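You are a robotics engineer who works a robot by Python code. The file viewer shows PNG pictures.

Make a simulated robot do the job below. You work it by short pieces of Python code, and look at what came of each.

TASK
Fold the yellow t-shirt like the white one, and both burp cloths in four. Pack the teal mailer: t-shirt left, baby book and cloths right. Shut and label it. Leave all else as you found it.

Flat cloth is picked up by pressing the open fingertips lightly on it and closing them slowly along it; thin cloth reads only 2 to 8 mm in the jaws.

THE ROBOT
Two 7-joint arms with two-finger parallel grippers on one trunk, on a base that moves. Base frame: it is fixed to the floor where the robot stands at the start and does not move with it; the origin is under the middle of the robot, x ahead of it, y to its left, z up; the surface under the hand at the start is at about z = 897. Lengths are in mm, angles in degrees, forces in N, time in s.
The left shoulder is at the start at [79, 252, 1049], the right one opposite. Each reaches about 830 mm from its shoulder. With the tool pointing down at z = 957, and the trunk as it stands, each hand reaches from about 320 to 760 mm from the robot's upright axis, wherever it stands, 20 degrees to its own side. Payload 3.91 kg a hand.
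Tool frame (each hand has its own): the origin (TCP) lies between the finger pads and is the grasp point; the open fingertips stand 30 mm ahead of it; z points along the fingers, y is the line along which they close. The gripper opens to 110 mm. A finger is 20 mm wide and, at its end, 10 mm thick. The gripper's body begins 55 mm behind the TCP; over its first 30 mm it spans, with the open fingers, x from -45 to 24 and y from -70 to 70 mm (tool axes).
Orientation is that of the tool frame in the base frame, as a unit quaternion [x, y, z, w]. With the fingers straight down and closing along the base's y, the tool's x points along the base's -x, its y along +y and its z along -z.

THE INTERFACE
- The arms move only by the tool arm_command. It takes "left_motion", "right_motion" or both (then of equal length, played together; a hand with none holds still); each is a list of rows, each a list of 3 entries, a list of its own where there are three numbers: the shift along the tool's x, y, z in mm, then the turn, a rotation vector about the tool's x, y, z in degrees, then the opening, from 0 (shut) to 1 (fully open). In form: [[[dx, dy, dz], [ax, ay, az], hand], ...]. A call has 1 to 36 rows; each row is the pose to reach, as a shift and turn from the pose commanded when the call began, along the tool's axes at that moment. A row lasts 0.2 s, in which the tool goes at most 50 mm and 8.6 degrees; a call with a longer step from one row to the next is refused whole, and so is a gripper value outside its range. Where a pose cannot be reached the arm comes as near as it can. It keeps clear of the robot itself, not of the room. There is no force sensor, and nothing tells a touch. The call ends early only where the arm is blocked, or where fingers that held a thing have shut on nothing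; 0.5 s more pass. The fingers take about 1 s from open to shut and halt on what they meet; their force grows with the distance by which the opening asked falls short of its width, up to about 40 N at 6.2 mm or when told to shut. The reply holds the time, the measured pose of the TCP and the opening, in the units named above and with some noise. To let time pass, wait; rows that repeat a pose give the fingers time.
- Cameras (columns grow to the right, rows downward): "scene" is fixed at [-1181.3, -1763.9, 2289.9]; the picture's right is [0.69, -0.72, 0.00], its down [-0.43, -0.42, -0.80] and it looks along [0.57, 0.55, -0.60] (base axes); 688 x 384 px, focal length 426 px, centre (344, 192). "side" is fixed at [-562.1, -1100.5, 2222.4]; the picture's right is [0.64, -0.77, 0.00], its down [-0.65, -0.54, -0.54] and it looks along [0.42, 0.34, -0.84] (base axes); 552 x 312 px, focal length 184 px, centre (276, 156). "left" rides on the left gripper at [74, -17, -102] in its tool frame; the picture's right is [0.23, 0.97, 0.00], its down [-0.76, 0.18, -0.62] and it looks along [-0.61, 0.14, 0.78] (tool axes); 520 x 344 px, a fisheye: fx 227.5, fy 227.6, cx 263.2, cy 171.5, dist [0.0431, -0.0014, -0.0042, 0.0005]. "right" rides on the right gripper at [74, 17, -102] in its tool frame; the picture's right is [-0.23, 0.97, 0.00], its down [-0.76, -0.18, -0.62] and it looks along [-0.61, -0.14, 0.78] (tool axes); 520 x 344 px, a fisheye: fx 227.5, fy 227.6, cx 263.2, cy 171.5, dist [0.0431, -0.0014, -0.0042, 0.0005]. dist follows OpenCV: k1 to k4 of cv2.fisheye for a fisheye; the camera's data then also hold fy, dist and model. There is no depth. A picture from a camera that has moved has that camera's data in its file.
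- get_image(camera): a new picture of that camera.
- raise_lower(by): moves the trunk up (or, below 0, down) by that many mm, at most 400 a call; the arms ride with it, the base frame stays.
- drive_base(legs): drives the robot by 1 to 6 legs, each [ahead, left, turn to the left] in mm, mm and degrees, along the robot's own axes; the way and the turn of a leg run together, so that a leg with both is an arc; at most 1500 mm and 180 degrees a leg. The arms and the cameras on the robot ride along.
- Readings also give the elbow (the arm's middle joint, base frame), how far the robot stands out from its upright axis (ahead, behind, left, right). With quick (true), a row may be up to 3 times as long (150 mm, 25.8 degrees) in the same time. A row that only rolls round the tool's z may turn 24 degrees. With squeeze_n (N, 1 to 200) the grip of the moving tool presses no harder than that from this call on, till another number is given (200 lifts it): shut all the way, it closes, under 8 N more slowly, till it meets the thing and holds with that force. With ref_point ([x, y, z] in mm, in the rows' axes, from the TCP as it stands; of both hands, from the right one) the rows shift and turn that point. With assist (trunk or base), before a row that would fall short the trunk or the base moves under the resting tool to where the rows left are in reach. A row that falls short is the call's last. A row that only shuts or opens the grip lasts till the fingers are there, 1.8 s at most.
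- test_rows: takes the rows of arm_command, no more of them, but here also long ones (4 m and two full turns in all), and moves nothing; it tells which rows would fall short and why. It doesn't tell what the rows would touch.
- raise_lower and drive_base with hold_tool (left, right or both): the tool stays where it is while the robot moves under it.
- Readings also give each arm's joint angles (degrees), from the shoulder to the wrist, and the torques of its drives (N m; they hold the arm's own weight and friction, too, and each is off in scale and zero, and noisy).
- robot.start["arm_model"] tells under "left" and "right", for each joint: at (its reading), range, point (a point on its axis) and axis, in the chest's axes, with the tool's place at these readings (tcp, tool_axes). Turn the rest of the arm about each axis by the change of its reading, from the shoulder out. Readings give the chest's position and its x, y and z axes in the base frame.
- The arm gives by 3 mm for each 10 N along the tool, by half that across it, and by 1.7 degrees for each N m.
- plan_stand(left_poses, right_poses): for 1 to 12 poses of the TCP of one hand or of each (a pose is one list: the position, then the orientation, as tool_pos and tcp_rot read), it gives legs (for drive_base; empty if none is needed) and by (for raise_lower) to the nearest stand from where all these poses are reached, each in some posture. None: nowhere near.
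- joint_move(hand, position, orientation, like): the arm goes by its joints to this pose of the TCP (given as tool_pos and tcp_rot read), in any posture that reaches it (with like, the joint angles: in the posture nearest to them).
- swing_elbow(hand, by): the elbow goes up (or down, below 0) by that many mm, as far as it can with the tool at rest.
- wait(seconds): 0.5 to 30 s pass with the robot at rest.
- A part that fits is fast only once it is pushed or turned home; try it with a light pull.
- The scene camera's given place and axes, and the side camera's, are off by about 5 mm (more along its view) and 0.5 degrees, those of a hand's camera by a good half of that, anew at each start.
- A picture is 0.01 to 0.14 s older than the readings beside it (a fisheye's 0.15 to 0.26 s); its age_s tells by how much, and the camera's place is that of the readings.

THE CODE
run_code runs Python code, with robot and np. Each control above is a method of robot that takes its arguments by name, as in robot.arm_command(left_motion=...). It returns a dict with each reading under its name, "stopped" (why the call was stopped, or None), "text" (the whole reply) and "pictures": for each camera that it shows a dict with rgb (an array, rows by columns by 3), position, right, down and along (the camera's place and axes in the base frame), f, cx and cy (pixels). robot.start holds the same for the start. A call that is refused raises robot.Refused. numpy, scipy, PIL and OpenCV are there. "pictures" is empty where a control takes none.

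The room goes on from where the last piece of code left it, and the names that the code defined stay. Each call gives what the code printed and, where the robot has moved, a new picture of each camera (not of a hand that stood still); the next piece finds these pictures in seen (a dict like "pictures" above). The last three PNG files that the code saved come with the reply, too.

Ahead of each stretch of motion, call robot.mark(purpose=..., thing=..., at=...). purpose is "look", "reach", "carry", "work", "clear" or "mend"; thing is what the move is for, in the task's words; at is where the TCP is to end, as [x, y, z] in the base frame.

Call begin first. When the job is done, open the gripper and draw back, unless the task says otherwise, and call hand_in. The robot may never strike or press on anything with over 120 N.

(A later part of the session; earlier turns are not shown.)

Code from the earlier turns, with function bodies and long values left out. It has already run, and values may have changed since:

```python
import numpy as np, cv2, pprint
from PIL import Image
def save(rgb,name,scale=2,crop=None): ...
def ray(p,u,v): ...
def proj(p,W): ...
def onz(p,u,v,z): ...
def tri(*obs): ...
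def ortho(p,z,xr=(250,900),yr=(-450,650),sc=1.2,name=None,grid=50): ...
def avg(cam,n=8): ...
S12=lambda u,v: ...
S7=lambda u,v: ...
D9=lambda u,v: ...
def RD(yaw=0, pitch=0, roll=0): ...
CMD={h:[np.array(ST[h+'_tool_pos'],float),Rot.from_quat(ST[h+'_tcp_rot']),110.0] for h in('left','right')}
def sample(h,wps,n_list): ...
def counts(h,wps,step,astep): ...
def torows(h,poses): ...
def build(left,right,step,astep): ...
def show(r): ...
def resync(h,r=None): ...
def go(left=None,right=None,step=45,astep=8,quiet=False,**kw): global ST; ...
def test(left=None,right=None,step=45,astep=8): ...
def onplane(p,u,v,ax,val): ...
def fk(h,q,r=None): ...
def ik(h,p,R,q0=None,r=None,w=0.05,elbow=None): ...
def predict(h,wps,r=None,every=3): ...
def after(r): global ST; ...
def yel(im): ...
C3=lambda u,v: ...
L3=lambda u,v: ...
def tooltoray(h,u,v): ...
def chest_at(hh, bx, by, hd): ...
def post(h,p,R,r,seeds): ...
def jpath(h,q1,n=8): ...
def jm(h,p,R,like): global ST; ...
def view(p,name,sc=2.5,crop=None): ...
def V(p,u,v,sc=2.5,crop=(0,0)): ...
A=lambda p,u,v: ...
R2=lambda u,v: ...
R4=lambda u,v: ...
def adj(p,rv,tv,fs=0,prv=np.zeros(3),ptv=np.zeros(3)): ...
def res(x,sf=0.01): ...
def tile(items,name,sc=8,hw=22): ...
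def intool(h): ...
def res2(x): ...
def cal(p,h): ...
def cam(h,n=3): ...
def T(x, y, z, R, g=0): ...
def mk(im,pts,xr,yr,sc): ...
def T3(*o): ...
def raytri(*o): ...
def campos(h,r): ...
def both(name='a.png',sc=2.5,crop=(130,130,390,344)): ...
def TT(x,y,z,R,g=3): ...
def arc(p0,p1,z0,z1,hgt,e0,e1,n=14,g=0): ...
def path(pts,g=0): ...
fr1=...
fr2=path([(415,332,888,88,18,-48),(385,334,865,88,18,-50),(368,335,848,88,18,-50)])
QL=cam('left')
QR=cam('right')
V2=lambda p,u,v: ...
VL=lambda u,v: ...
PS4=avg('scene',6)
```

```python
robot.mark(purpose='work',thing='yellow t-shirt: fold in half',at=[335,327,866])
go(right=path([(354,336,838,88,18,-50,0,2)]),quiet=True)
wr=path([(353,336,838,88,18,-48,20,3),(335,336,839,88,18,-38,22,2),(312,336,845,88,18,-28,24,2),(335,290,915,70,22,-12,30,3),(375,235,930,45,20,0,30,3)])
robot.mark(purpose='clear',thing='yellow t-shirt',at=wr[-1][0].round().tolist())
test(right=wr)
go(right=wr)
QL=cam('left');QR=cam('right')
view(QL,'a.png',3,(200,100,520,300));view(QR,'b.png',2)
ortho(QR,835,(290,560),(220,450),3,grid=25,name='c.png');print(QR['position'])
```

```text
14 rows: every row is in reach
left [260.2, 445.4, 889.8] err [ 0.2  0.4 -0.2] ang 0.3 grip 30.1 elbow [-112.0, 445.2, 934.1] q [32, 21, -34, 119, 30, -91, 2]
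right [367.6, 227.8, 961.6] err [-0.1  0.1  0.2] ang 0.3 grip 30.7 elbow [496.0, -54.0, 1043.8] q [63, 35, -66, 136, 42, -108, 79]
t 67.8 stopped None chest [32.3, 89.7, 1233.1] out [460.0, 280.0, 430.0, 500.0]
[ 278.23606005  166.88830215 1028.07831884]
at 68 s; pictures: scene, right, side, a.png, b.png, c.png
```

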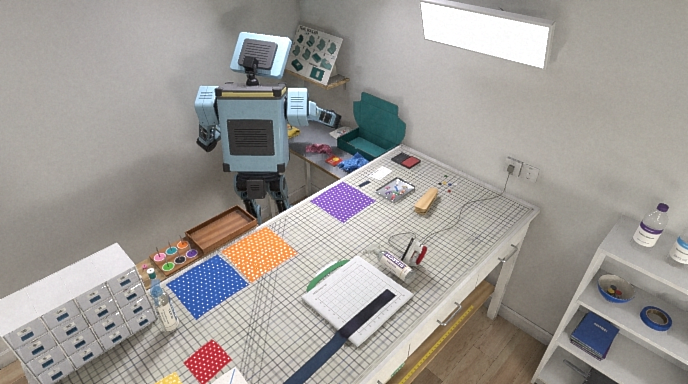

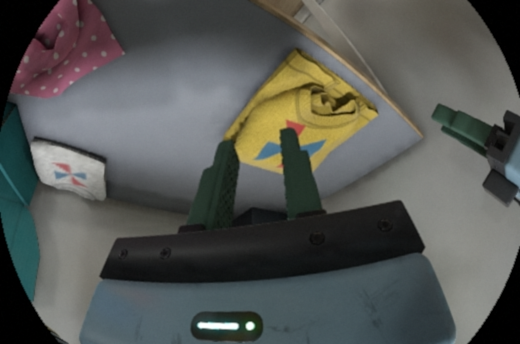

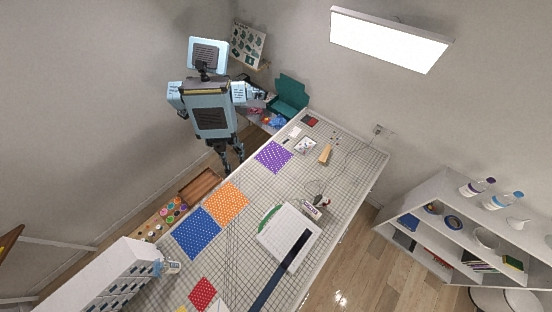

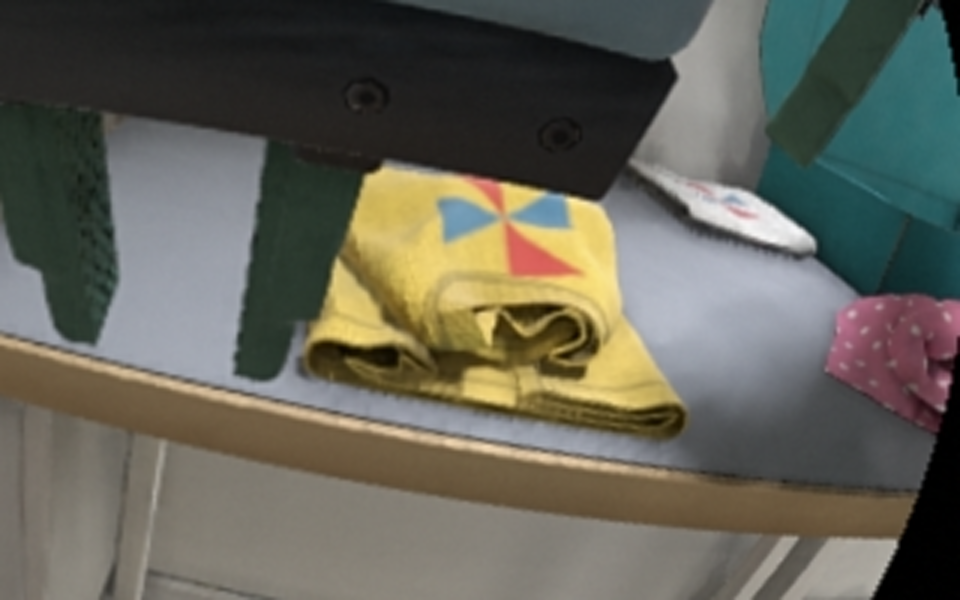

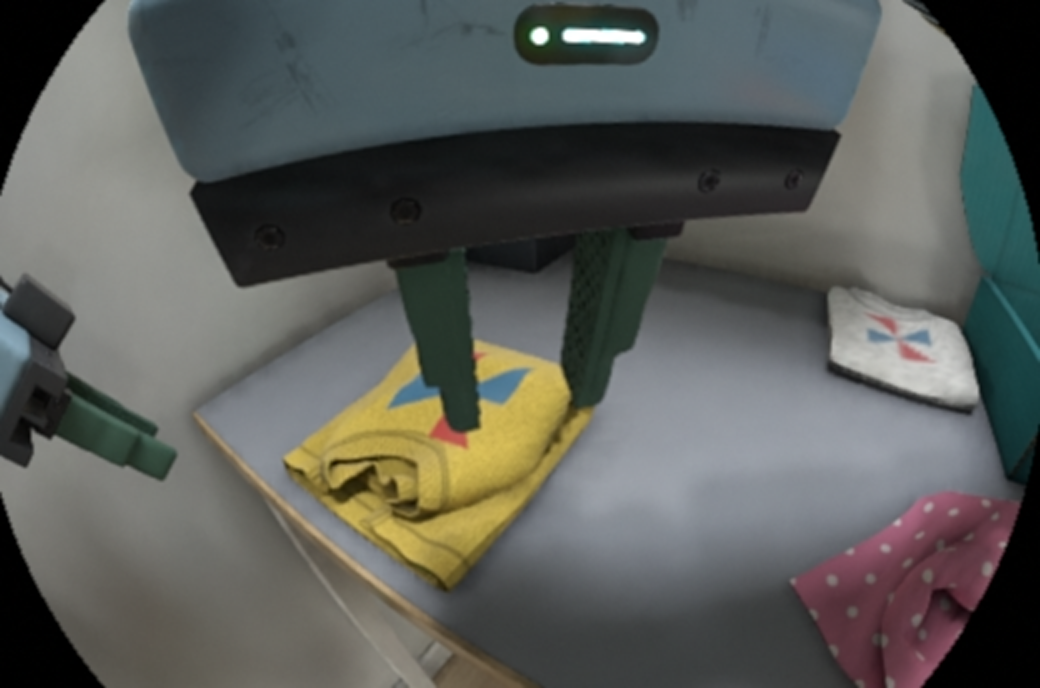

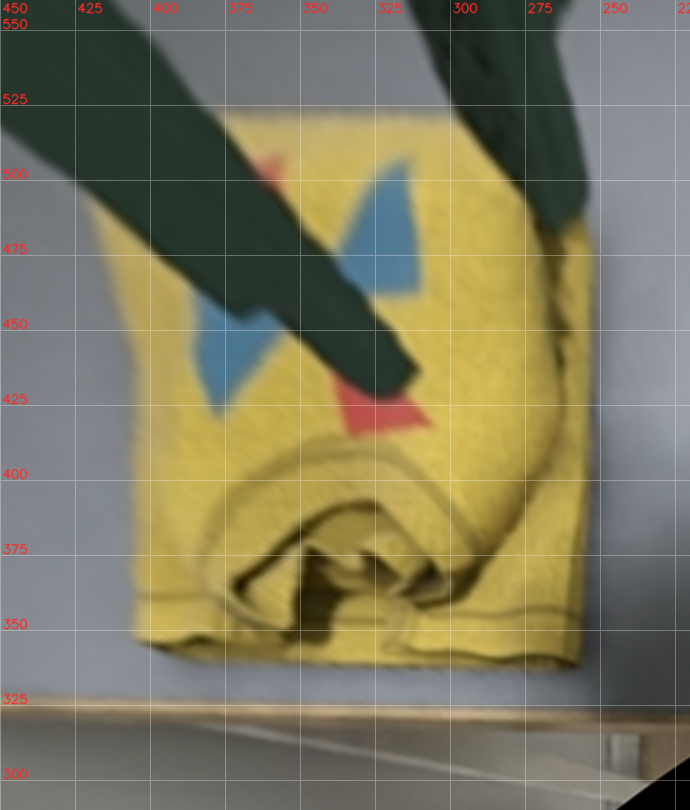

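```python
VL=lambda u,v:V(QL,u,v,3,(200,100))
print('blue tip',tri(V2(QR,532,368),VL(566,195)),tri(V2(QR,505,403),VL(570,228)))
print('blue L',tri(V2(QR,388,408),VL(445,243)))
print('red',tri(V2(QR,467,449),VL(585,272)),tri(V2(QR,428,436),VL(512,276)))
print('hem R',tri(V2(QR,448,588),VL(682,432)),'hem L',tri(V2(QR,285,460),VL(308,350)))
print('table corner',tri(V2(QR,196,413),V2(QL,331,404)))
print('left tip seen by right',V2(QR,172,470)[1:], proj(QR,CMD['left'][0]+CMD['left'][1].apply([[10,-20,30],[-10,-20,30],[10,-25,30],[-10,-25,30]])).round(1))
print([V2(QR,*a)[1:] for a in [(163,480),(178,453)]])
print('white pin',tri(V2(QR,898,339),VL(722,200)))
```

```text
blue tip (array([463.4, 284.4, 862.7]), [8.1, 8.1]) (array([438.1, 288.5, 853.6]), [7.1, 7.1])
blue L (array([405.6, 355.9, 847.3]), [6.4, 6.4])
red (array([403.1, 291.5, 846.6]), [6.0, 6.0]) (array([404.7, 323.5, 838.8]), [6.9, 6.9])
hem R (array([338. , 261. , 818.2]), [7.4, 7.4]) hem L (array([346.3, 408.5, 822.6]), [6.1, 6.1])
table corner (array([333.8, 560.1, 808.4]), [3.6, 3.6])
left tip seen by right (433.25, 108.25) [[443.2  96.1]
 [435.8 110.1]
 [441.9  94.1]
 [434.5 108.3]]
[(437.75, 103.25), (430.25, 116.75)]
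white pin (array([676.4,  31.2, 830.1]), [11.2, 11.2])
at 68 s; pictures: none, as the robot has not moved
```

```python
def shift(p,d): q=dict(p); q['position']=p['position']+np.array(d,float); return q
QRs=shift(QR,(-5,0,-9))
for nm,a,b in [('blue tip',(532,368),(566,195)),('blue2',(505,403),(570,228)),('blue L',(388,408),(445,243)),('red',(467,449),(585,272)),('hemR',(448,588),(682,432)),('hemL',(285,460),(308,350)),('white',(898,339),(722,200))]:
    print(nm,tri(V2(QRs,*a),VL(*b)))
PS4=avg('scene',6);save(PS4['rgb'],'a.png',10,(275,100,365,170))
```

```text
blue tip (array([457.4, 284.3, 860. ]), [3.4, 3.4])
blue2 (array([432.4, 288.2, 851.2]), [2.4, 2.4])
blue L (array([400.6, 354.8, 844.8]), [1.8, 1.8])
red (array([397.9, 290.9, 844.4]), [1.5, 1.5])
hemR (array([334.1, 260. , 817.1]), [3.5, 3.5])
hemL (array([342.6, 406.6, 820.1]), [1.5, 1.5])
white (array([665.8,  35.7, 828.5]), [6.5, 6.5])
at 68 s; pictures: a.png
```

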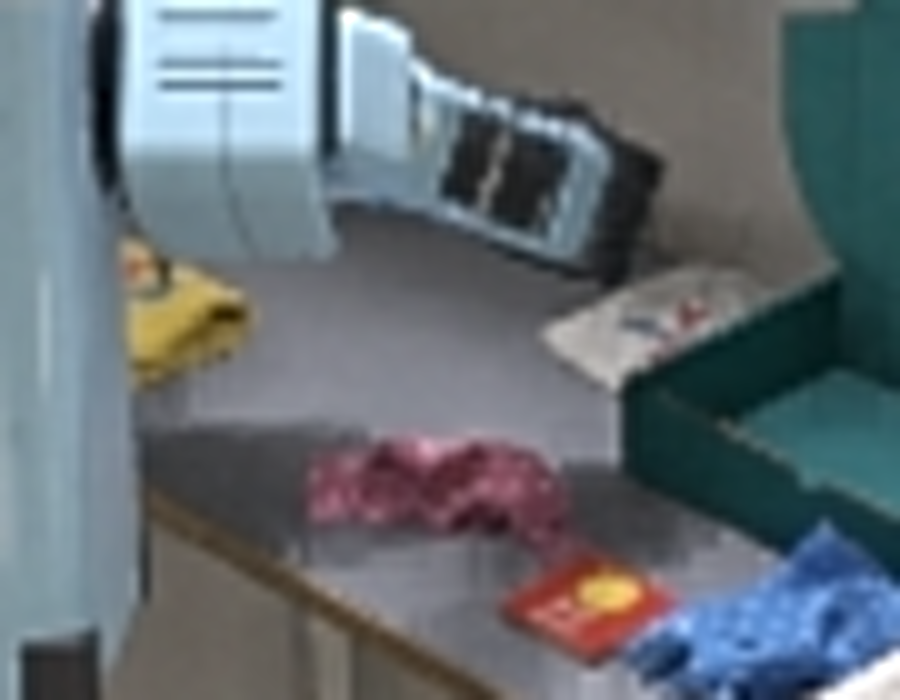

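```python
def pat(x,y,z,g0,g1,e,up=875):
    return [(x,y,up,*e,g0),(x,y,z,*e,g0,3),(x,y,z,*e,g1,4),(x,y,up-10,*e,g1,1)]
e=(-2,35,0)
wr=path([(440,300,900,10,32,0,25)]+pat(470,328,838,22,85,e,885)+pat(400,333,838,22,95,e,880)+[(395,300,930,15,22,0,70,2)])
predict('right',wr,every=5);test(right=wr)
```

```text
0 [379. 242. 955.] err 0.0 0.0 [63, 33, -67, 133, 37, -110, 84] elbow [ 491.  -42. 1038.] wrist [ 321.  199. 1131.]
5 [439. 313. 923.] err 0.0 0.0 [67, 21, -73, 107, 24, -114, 107] elbow [ 470.   32. 1039.] wrist [ 334.  306. 1081.]
10 [453. 329. 868.] err 0.0 0.0 [65, 17, -76, 95, 20, -108, 111] elbow [ 452.   43. 1024.] wrist [ 344.  332. 1024.]
15 [418. 331. 908.] err 0.0 0.0 [72, 15, -81, 100, 29, -114, 119] elbow [ 463.   67. 1054.] wrist [ 309.  335. 1063.]
20 [383. 334. 868.] err 0.0 0.0 [75, 11, -92, 97, 33, -109, 129] elbow [ 453.   89. 1061.] wrist [ 274.  337. 1024.]
25 [383. 321. 920.] err 0.0 0.0 [79, 16, -88, 107, 40, -112, 124] elbow [ 477.   74. 1084.] wrist [ 286.  316. 1084.]
27 [384. 297. 961.] err 0.0 0.0 [81, 24, -82, 118, 50, -108, 114] elbow [ 506.   38. 1104.] wrist [ 315.  279. 1138.]
28 rows: every row is in reach
at 68 s; pictures: scene, side
```

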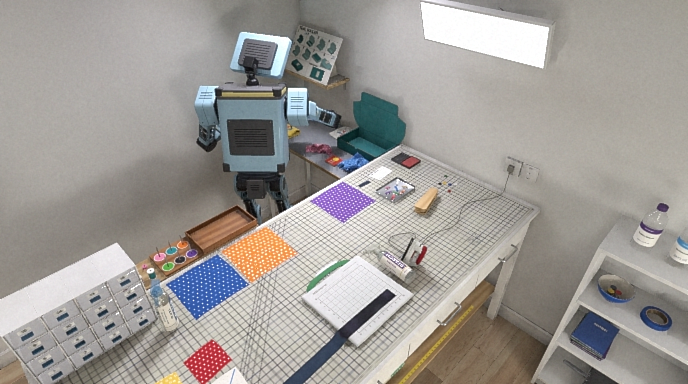

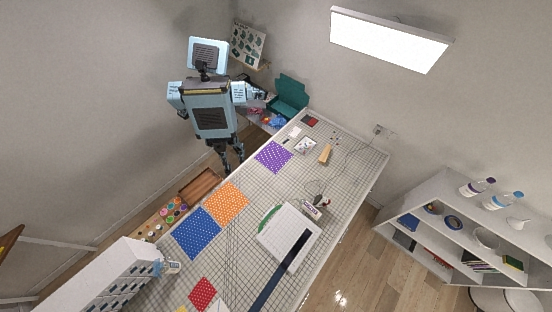

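```python
robot.mark(purpose='work',thing='yellow t-shirt: smooth flat',at=wr[2][0].round().tolist())
go(right=wr[:4],quiet=False)
view(cam('left'),'a.png',3,(200,100,520,300))
go(right=wr[4:6])
QL=cam('left');view(QL,'b.png',3,(200,100,520,300))
```

```text
left [260.2, 445.6, 890.1] err [0.2 0.6 0.1] ang 0.3 grip 30.1 elbow [-112.0, 445.0, 935.0] q [32, 21, -34, 119, 30, -90, 2]
right [452.8, 329.3, 868.3] err [-0.   0.7  0.3] ang 0.2 grip 84.7 elbow [453.9, 45.1, 1028.0] q [66, 17, -77, 95, 21, -108, 112]
t 71.5 stopped None chest [31.8, 89.6, 1233.7] out [530.0, 280.0, 430.0, 390.0]
left [260.5, 445.3, 890.1] err [0.5 0.3 0.1] ang 0.3 grip 30.1 elbow [-110.9, 444.8, 934.0] q [32, 21, -34, 119, 30, -90, 2]
right [383.0, 334.6, 909.9] err [ 0.2  1.  -0.1] ang 0.4 grip 21.8 elbow [457.0, 90.1, 1068.1] q [76, 12, -87, 101, 34, -115, 126]
t 72.8 stopped None chest [32.4, 89.5, 1233.3] out [460.0, 280.0, 430.0, 340.0]
at 73 s; pictures: scene, right, side, a.png, b.png
```

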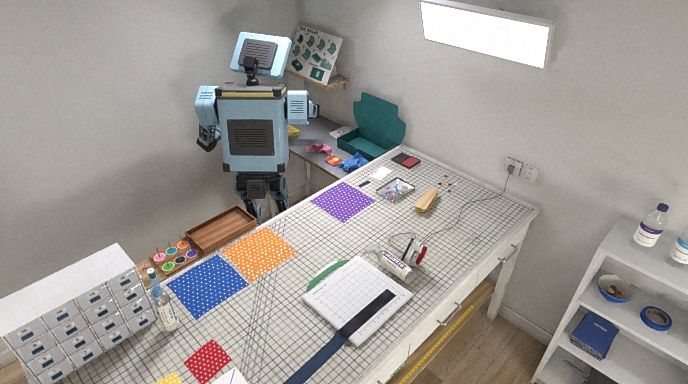

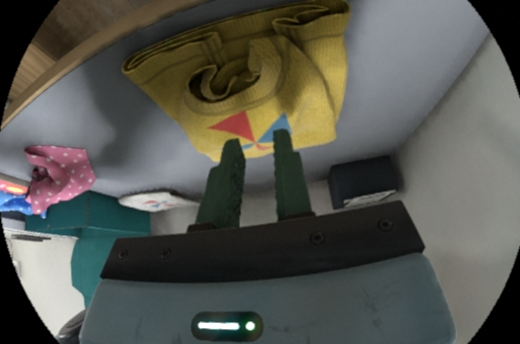

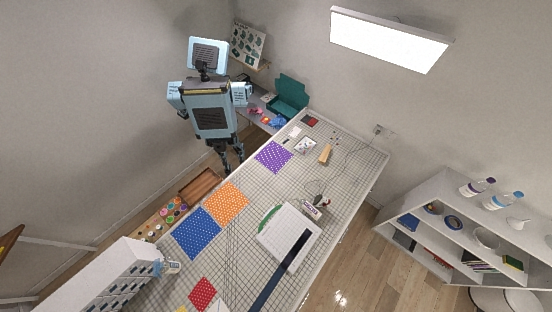

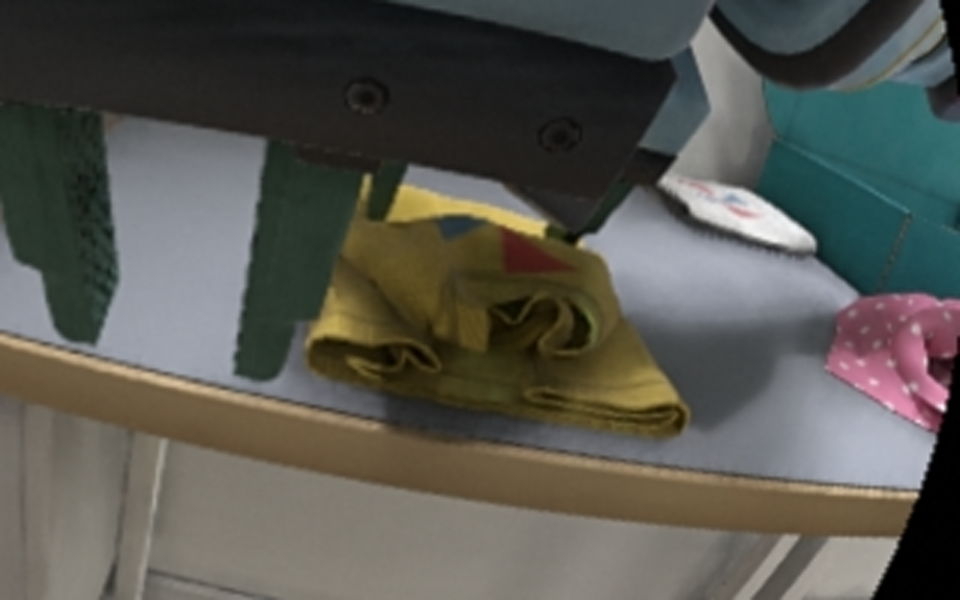

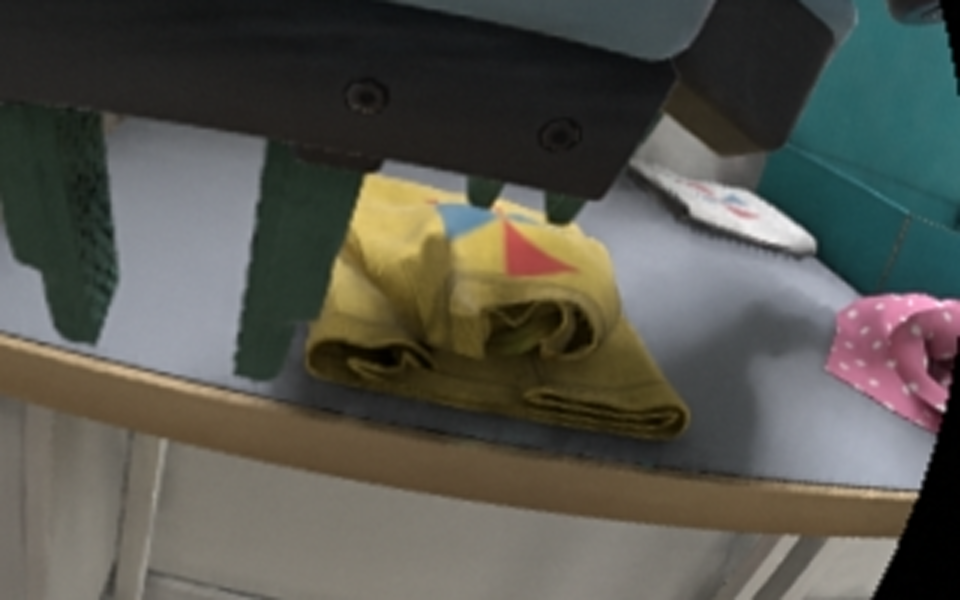

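```python
QR=cam('right',5);view(QR,'a.png',4,(140,170,420,344))
ortho(QR,850,(300,520),(230,440),4,grid=25,name='c.png');print(QR['position'])
```

```text
[264.37508687 360.19761747 946.1454393 ]
at 73 s; pictures: a.png, c.png
```

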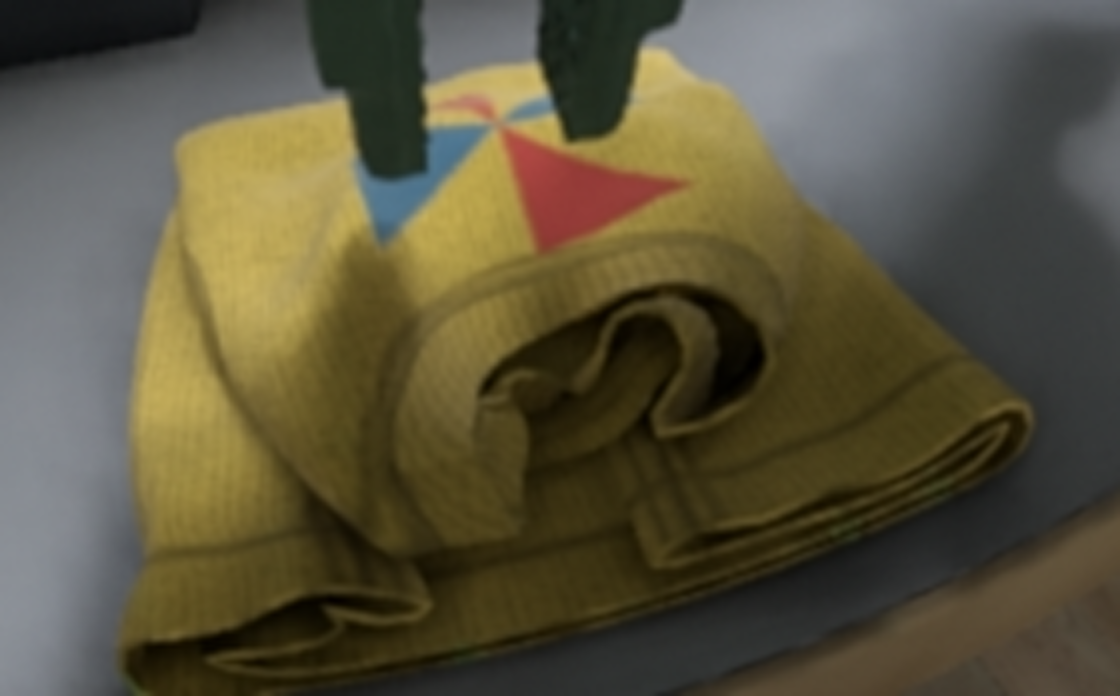

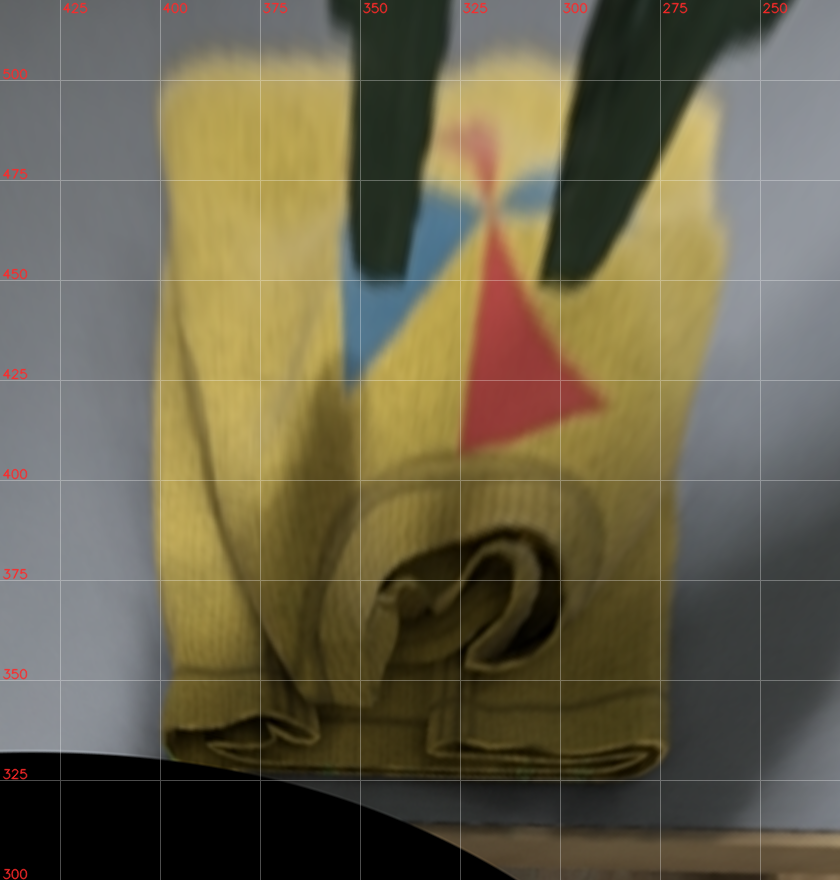

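```python
QRs=shift(QR,(-5,0,-9)); V4=lambda u,v:V(QRs,u,v,4,(140,170))
for nm,a,b in [('collar L',(522,532),(484,356)),('collar R',(657,434),(540,350)),('arch top',(660,298),(545,305)),('hemR',(1030,415),(688,415)),('hemL',(120,655),(308,350)),('flapR',(662,567),(527,395)),('red tip',(692,183),(577,270)),('red2',(540,256),(507,276)),('pin',(497,122),(503,215))]:
    print(nm,tri(V4(*a),VL(*b)))
eL=(-2,70,0)
wl=path([(285,370,850,-2,55,0,0),(320,334,832,*eL,0),(388,332,826,*eL,0,4)])
wr=path([(450,230,930,30,22,0,30)])
predict('left',wl,every=3);test(left=wl,right=wr)
```

```text
collar L (array([350.2, 343.3, 825.4]), [1.6, 1.6])
collar R (array([364.4, 315.8, 823.1]), [1.6, 1.6])
arch top (array([400. , 301.5, 824.2]), [0.0, 0.0])
hemR (array([342.9, 251.2, 816.2]), [1.0, 1.0])
hemL (array([346.3, 406.8, 818.5]), [2.0, 2.0])
flapR (array([343.6, 323.9, 815.6]), [1.2, 1.2])
red tip (array([423.2, 281.8, 833.9]), [1.2, 1.2])
red2 (array([413.3, 320.1, 830.4]), [2.6, 2.6])
pin (array([441.2, 320.2, 848.8]), [2.9, 2.9])
0 [260. 426. 886.] err 0.0 0.0 [27, 22, -34, 122, 27, -82, 2] elbow [-134.  428.  926.] wrist [ 152.  428. 1042.]
3 [260. 371. 875.] err 0.0 0.0 [12, 23, -36, 125, 18, -54, -1] elbow [-196.  374.  913.] wrist [105. 376. 984.]
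6 [309. 334. 850.] err 0.0 0.0 [10, 15, -40, 112, 13, -28, -5] elbow [-178.  334.  902.] wrist [130. 341. 915.]
9 [360. 333. 845.] err 0.0 0.0 [16, 9, -41, 103, 13, -28, -6] elbow [-127.  332.  897.] wrist [181. 339. 910.]
10 rows: every row is in reach
at 73 s; pictures: scene, side
```

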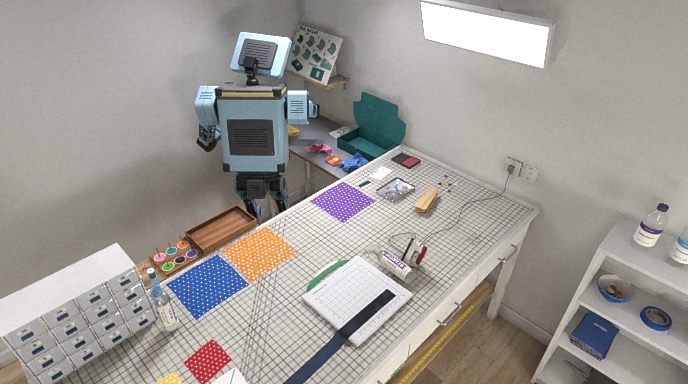

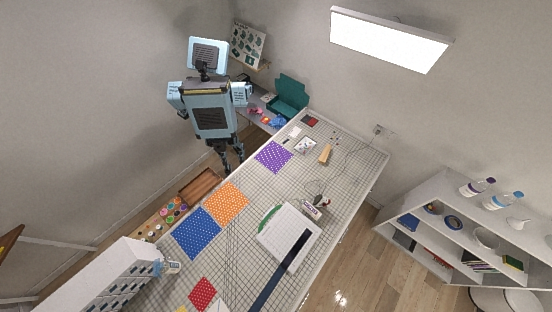

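```python
eL=(-2,78,0)
wl=path([(275,400,860,-2,45,0,10),(290,350,845,-2,66,0,0),(325,329,828,*eL,0)])
wr=path([(400,290,905,25,28,0,30),(385,205,890,75,20,0,30),(385,205,890,75,20,0,30)])
test(left=wl,right=wr)
robot.mark(purpose='reach',thing='yellow t-shirt collar',at=wl[-1][0].round().tolist())
go(left=wl,right=wr)
QL=cam('left');QR=cam('right');view(QL,'a.png',3,(130,130,420,344));view(QR,'b.png',3,(60,130,400,344))
```

```text
13 rows: every row is in reach
left [296.4, 330.2, 844.4] err [0.7 0.2 0.9] ang 0.3 grip 0.0 elbow [-197.1, 332.0, 905.1] q [7, 18, -41, 109, 16, -13, -8]
right [382.3, 195.9, 921.4] err [-0.   0.8 -0. ] ang 0.1 grip 30.0 elbow [544.9, -108.9, 1165.0] q [90, 52, -104, 137, 48, -70, 61]
t 75.9 stopped None chest [32.0, 89.6, 1233.7] out [400.0, 280.0, 400.0, 570.0]
at 76 s; pictures: scene, right, left, side, a.png, b.png
```

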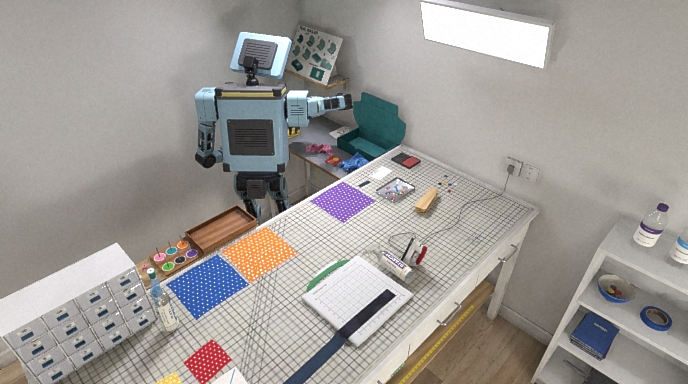

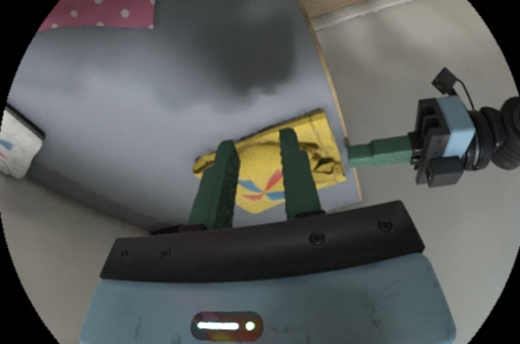

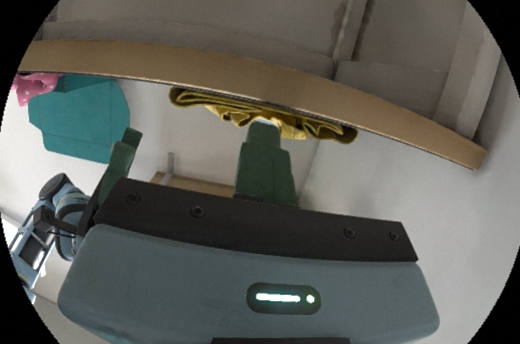

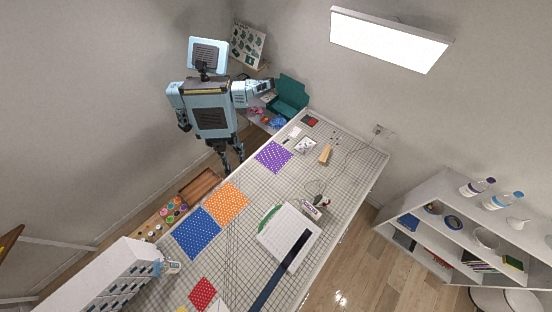

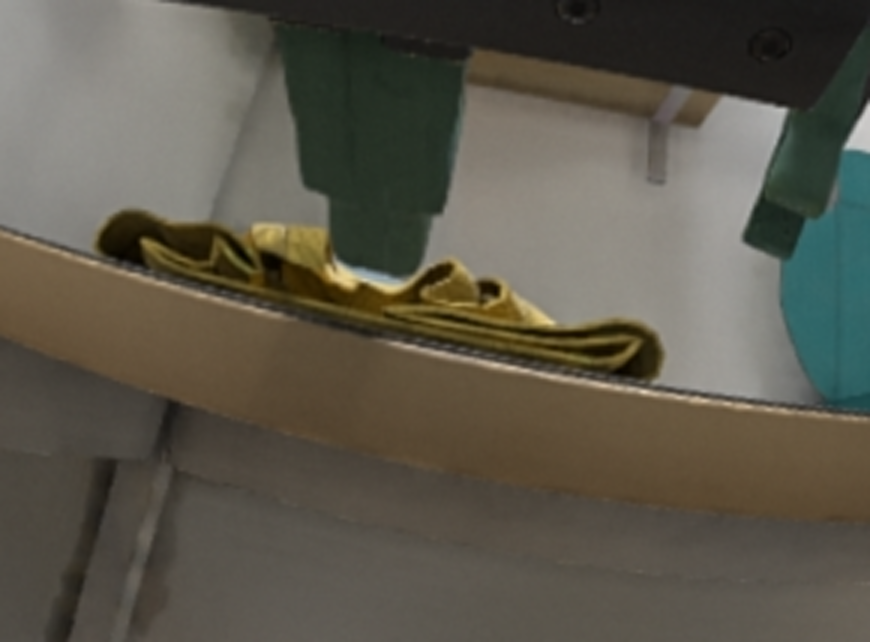

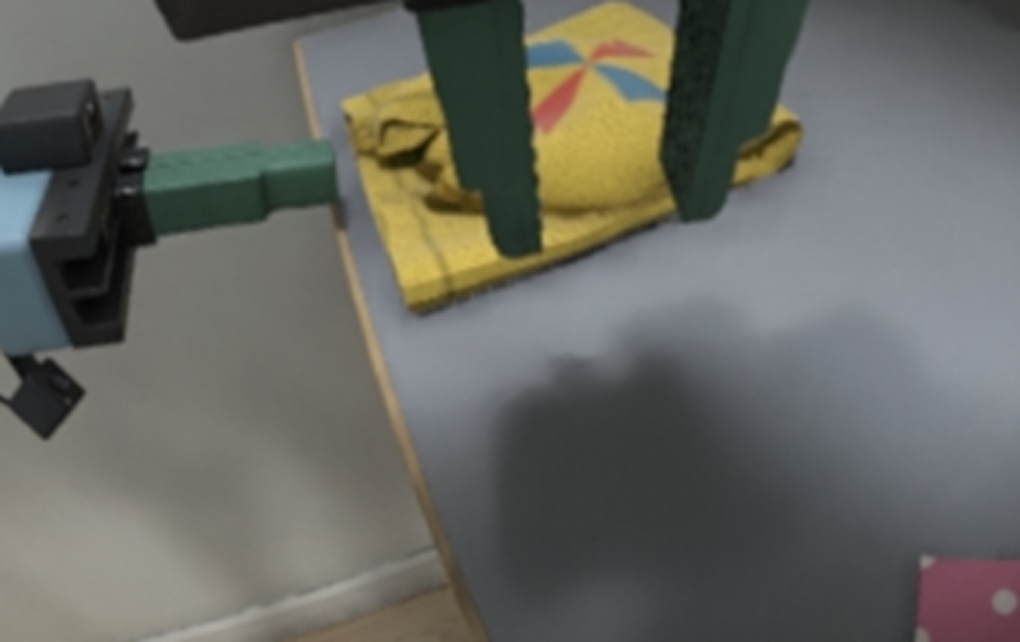

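```python
VL=lambda u,v:V(QL,u,v,3,(130,130)); print(QL['position'])
for nm,u,v,x in [('table edge',380,337,310),('hump L',275,226,358),('hump L2',325,232,358),('L foot',355,290,352),('dip',385,288,375),('hump R',450,260,365),('hump R2',495,282,365),('R end',553,322,375),('flapL top',135,210,340),('flapR',620,322,340),('hem',380,325,332)]:
    print(nm,onplane(*VL(u,v),0,x))
```

```text
[179.51350608 317.3000721  793.4941455 ]
table edge [310. 324. 813.]
hump L [358. 362. 843.]
hump L2 [358. 347. 845.]
L foot [352. 335. 829.]
dip [375. 329. 837.]
hump R [365. 312. 846.]
hump R2 [365. 298. 843.]
R end [375. 278. 837.]
flapL top [340. 395. 833.]
flapR [340. 268. 832.]
hem [332. 325. 819.]
at 76 s; pictures: none, as the robot has not moved
```

```python
eL=(-2,80,0)
wl=path([(345,328,823,*eL,0,2),(382,327,822,*eL,0,3),(382,326,822,*eL,84,8)])
robot.mark(purpose='work',thing='yellow t-shirt: spread the shoulders',at=wl[-1][0].round().tolist())
go(left=wl)
QL=cam('left');QR=cam('right');view(QL,'a.png',3,(130,130,420,344));view(QR,'b.png',4,(100,100,380,260))
```

```text
left [353.2, 327.1, 837.1] err [0.7 0.1 0.5] ang 0.1 grip 84.1 elbow [-140.9, 331.9, 898.0] q [14, 11, -43, 98, 16, -10, -8]
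right [382.2, 196.0, 921.3] err [-0.1  0.9 -0.1] ang 0.1 grip 30.0 elbow [544.9, -108.9, 1165.0] q [90, 52, -104, 137, 48, -70, 61]
t 78.8 stopped None chest [32.0, 89.6, 1233.7] out [470.0, 280.0, 360.0, 570.0]
at 80 s; pictures: scene, left, side, a.png, b.png
```

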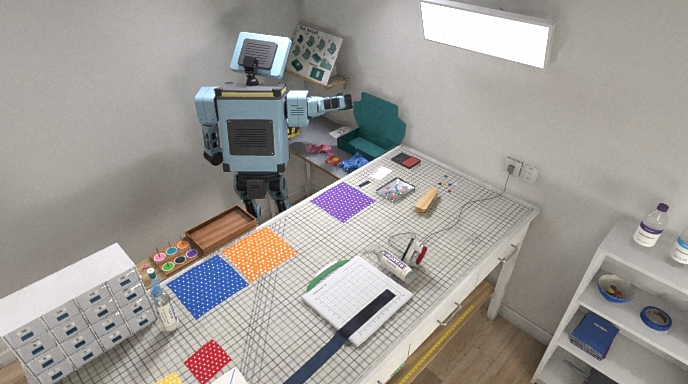

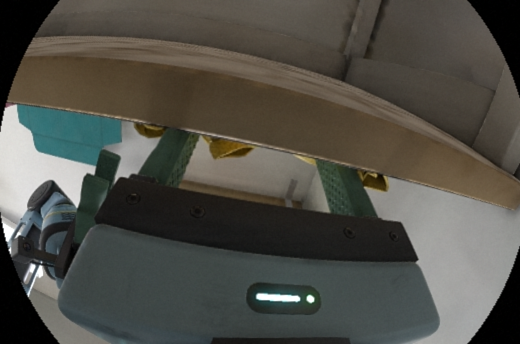

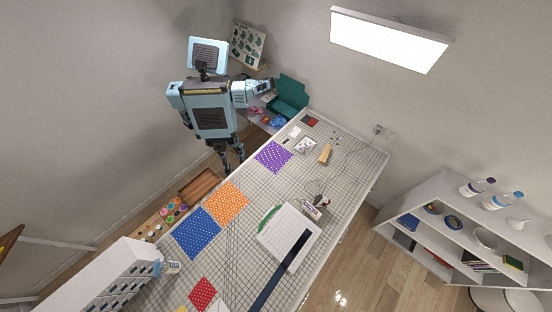

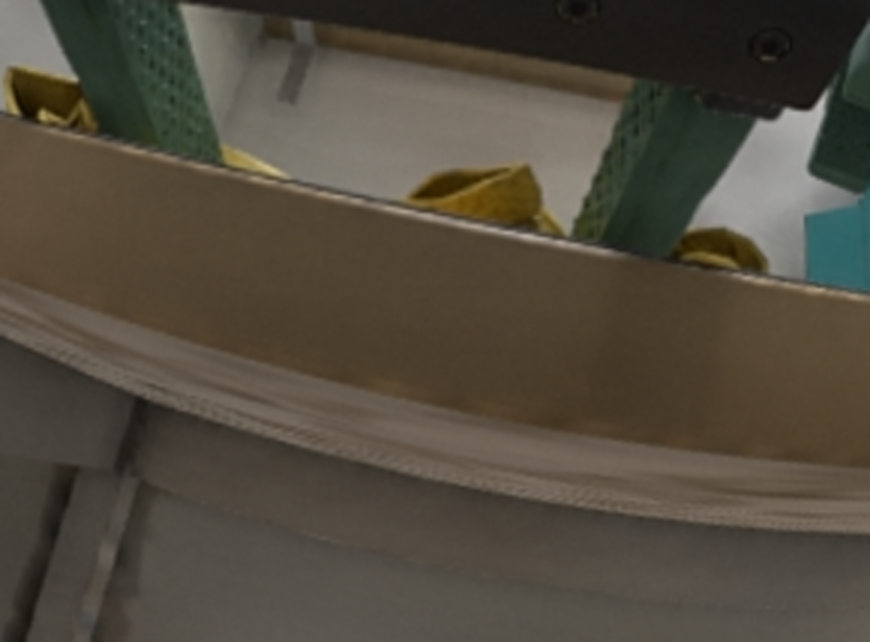

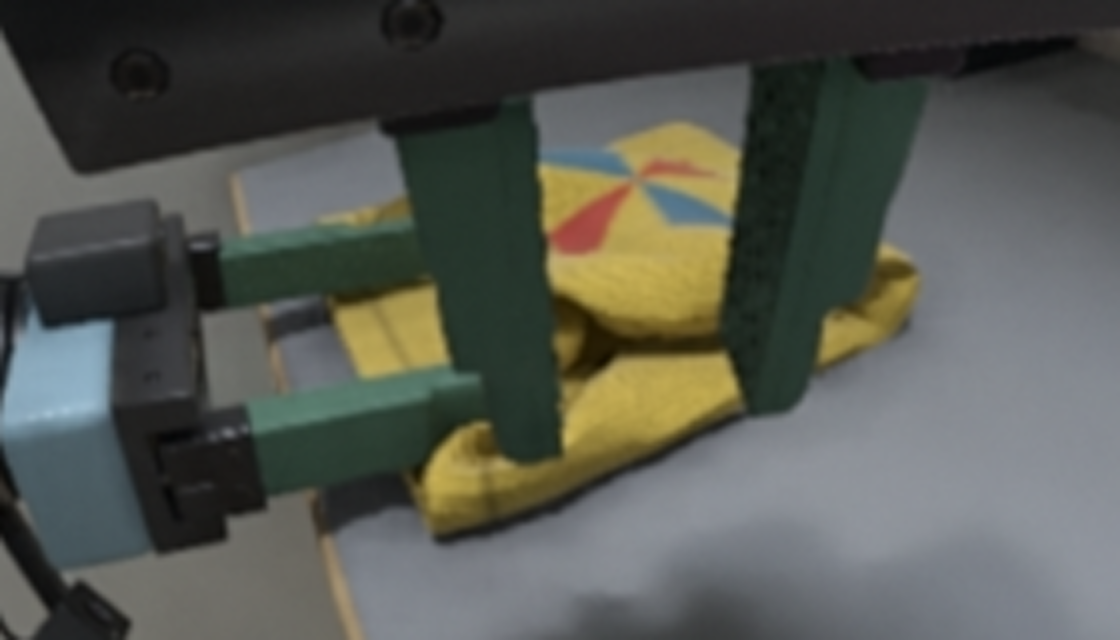

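```python
wl=path([(378,326,823,*eL,62,3),(360,326,850,-2,72,0,62,2),(370,330,915,-2,30,0,62)])
robot.mark(purpose='clear',thing='yellow t-shirt',at=wl[-1][0].round().tolist())
go(left=wl)
QL=cam('left');QR=cam('right');view(QL,'a.png',3.5,(110,150,440,344));view(QR,'b.png',4,(100,100,380,260))
```

```text
left [355.6, 330.5, 945.6] err [ 0.6 -0.  -0.1] ang 0.3 grip 62.2 elbow [10.9, 340.9, 929.0] q [36, -6, -39, 112, 11, -102, 1]
right [382.3, 195.9, 921.1] err [-0.   0.8 -0.3] ang 0.1 grip 30.0 elbow [544.9, -108.9, 1165.0] q [90, 52, -104, 137, 48, -70, 61]
t 82.6 stopped None chest [32.1, 89.5, 1233.6] out [460.0, 280.0, 310.0, 570.0]
at 83 s; pictures: scene, left, side, a.png, b.png
```

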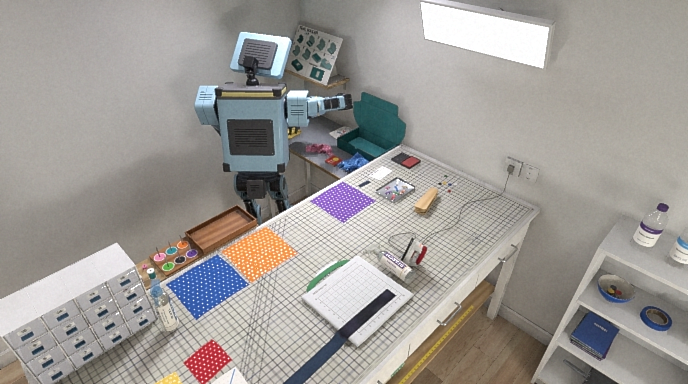

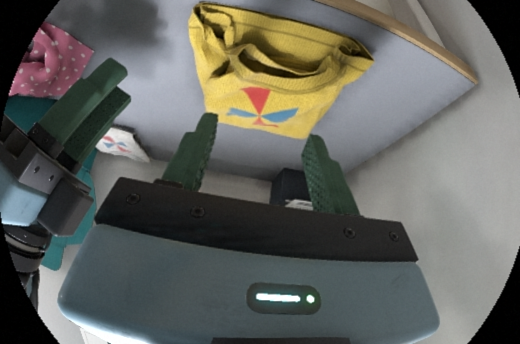

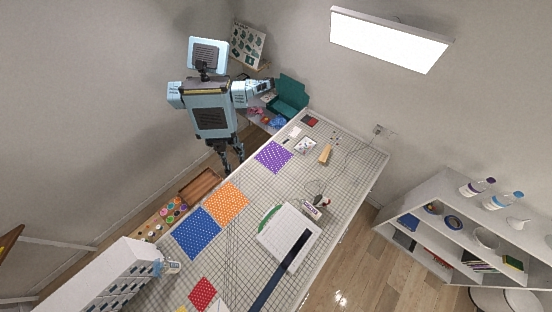

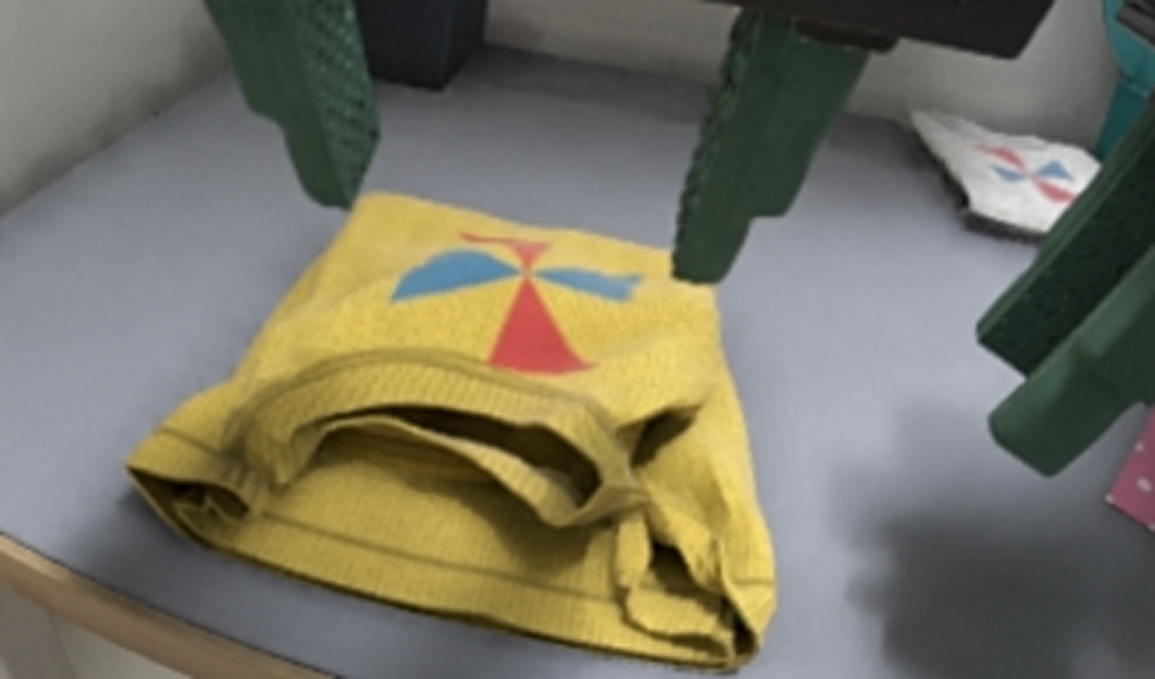

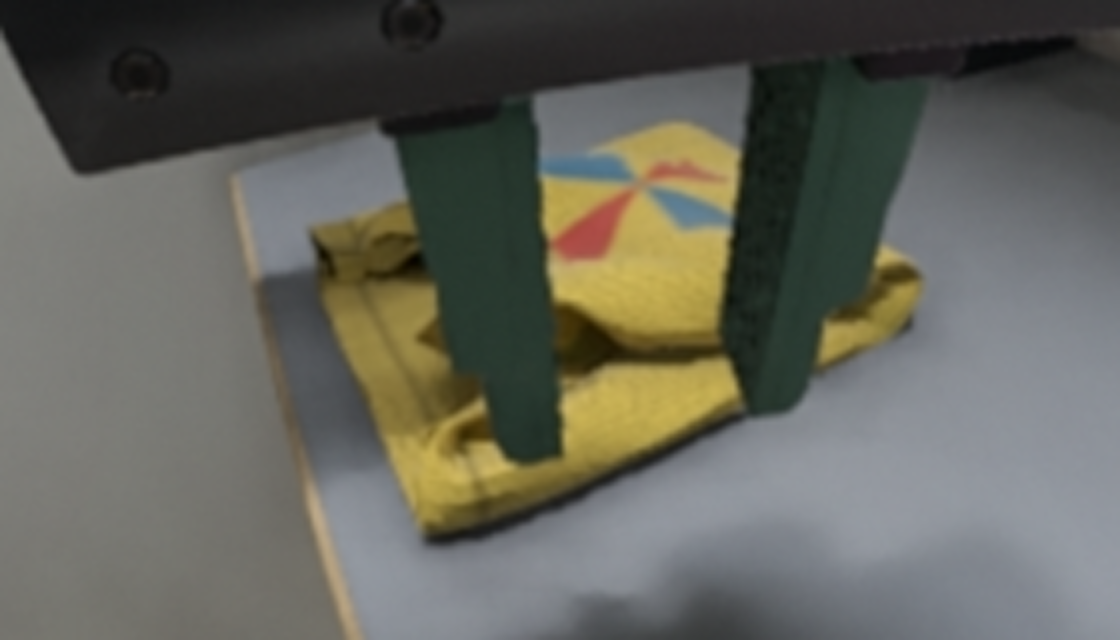

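```python
VL=lambda u,v:V(QL,u,v,3.5,(110,150)); 
for d in [(-5,0,-9),(-10,0,-9),(0,0,-9)]:
    QRs=shift(QR,d); V4=lambda u,v:V(QRs,u,v,4,(100,100))
    print(d)
    for nm,a,b in [('pin',(640,186),(526,274)),('red',(560,258),(598,366)),('far red',(728,180),(551,243)),('hemR',(428,540),(738,668)),('hemL',(310,230),(125,465)),('collar R',(418,337),(565,525)),('foldL',(678,122),(368,192))]:
        print(' ',nm,tri(V4(*a),VL(*b)))
a=ortho(QL,818,(290,560),(220,450),3,grid=25);b=ortho(QL,838,(290,560),(220,450),3,grid=25);Image.fromarray(np.hstack([a,b])).save('c.png');print(QL['position'])
```

```text
(-5, 0, -9)
  pin (array([445.3, 330.6, 851. ]), [2.1, 2.1])
  red (array([406.3, 304.4, 851.5]), [1.0, 1.0])
  far red (array([474.7, 325.3, 846. ]), [3.0, 3.0])
  hemR (array([342.9, 256.9, 814.6]), [3.2, 3.2])
  hemL (array([349.3, 420.2, 827.6]), [0.9, 0.9])
  collar R (array([361.8, 306.7, 839.1]), [2.4, 2.4])
  foldL (array([500.1, 401.6, 835.7]), [2.9, 2.9])
(-10, 0, -9)
  pin (array([440.9, 330.2, 852.5]), [0.7, 0.7])
  red (array([402.3, 304.3, 852.9]), [0.6, 0.6])
  far red (array([470.2, 325.1, 847.4]), [1.6, 1.6])
  hemR (array([339.7, 257. , 816. ]), [1.0, 1.0])
  hemL (array([345.5, 417.5, 830.2]), [1.0, 1.0])
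  collar R (array([358.2, 306.4, 840.8]), [0.4, 0.4])
  foldL (array([494.7, 400. , 837.6]), [1.6, 1.6])
(0, 0, -9)
  pin (array([449.8, 331. , 849.5]), [3.6, 3.6])
  red (array([410.4, 304.5, 850.1]), [2.7, 2.7])
  far red (array([479.2, 325.6, 844.6]), [4.4, 4.4])
  hemR (array([346. , 256.8, 813.3]), [5.3, 5.3])
  hemL (array([353. , 422.9, 825. ]), [2.7, 2.7])
  collar R (array([365.3, 307. , 837.5]), [4.4, 4.4])
  foldL (array([505.4, 403.2, 833.8]), [4.2, 4.2])
[239.66582415 317.78905574 999.41690659]
at 83 s; pictures: c.png
```

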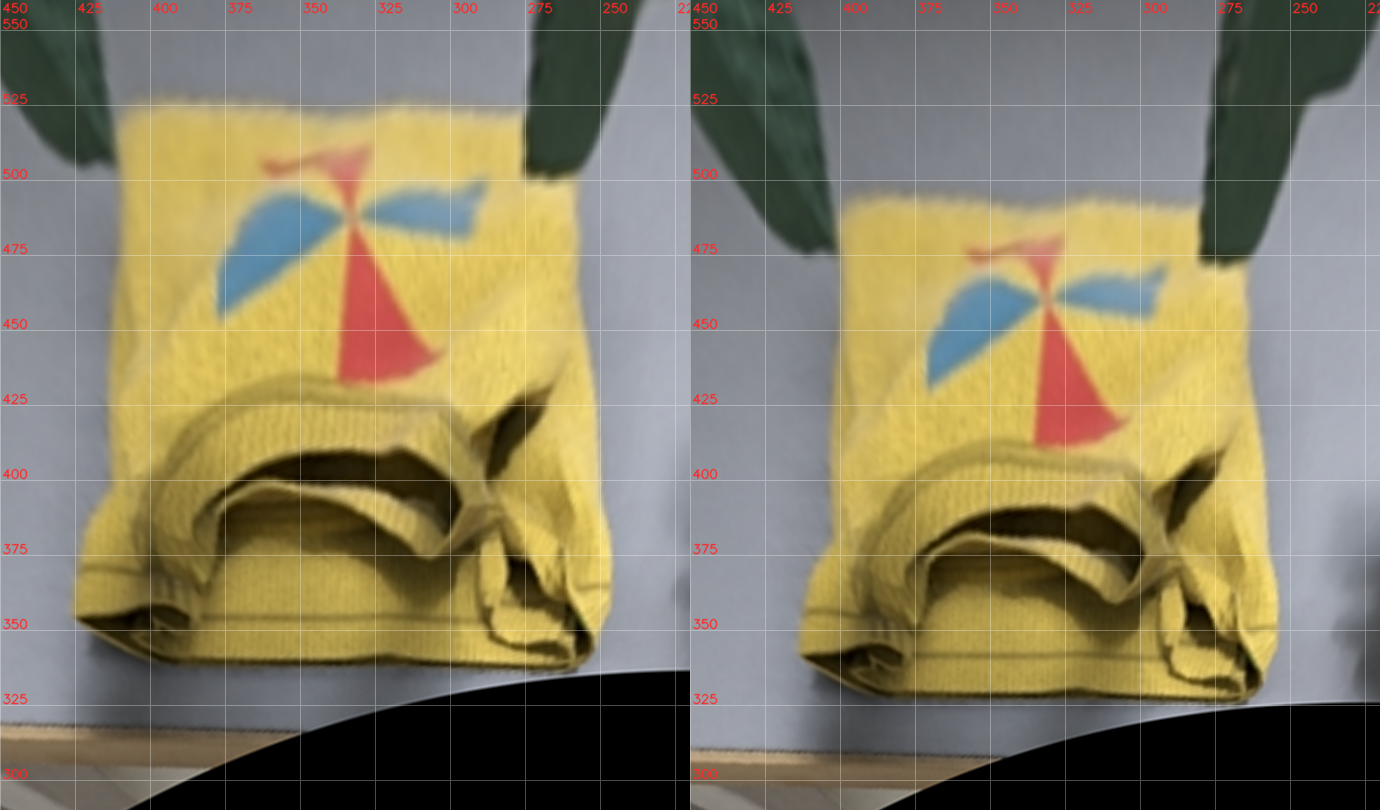

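```python
e=(-2,48,0)
wl=path([(455,328,865,*e,40),(455,328,821,*e,40,3),(455,328,821,*e,62,2),(450,328,860,*e,62,1),(412,332,862,*e,50,1),(412,332,820,*e,50,3),(412,332,820,*e,78,2),(405,332,870,*e,78,2),(375,330,915,-2,30,0,62,2)])
robot.mark(purpose='work',thing='yellow t-shirt: pat flat',at=wl[1][0].round().tolist())
go(left=wl)
def meas():
    global QL,QR
    QL=cam('left');QR=cam('right');view(QL,'a.png',3.5,(110,150,440,344));view(QR,'b.png',4,(100,100,380,260))
meas()
```

```text
left [360.4, 331.5, 946.1] err [0.4 1.  0.4] ang 0.4 grip 62.3 elbow [15.0, 340.0, 929.9] q [36, -7, -39, 111, 11, -101, 1]
right [382.3, 196.0, 921.5] err [-0.   0.9  0.1] ang 0.1 grip 30.0 elbow [546.0, -109.2, 1163.8] q [90, 52, -103, 137, 48, -70, 61]
t 87.7 stopped None chest [32.4, 89.8, 1233.2] out [460.0, 280.0, 310.0, 570.0]
at 88 s; pictures: scene, left, side, a.png, b.png
```

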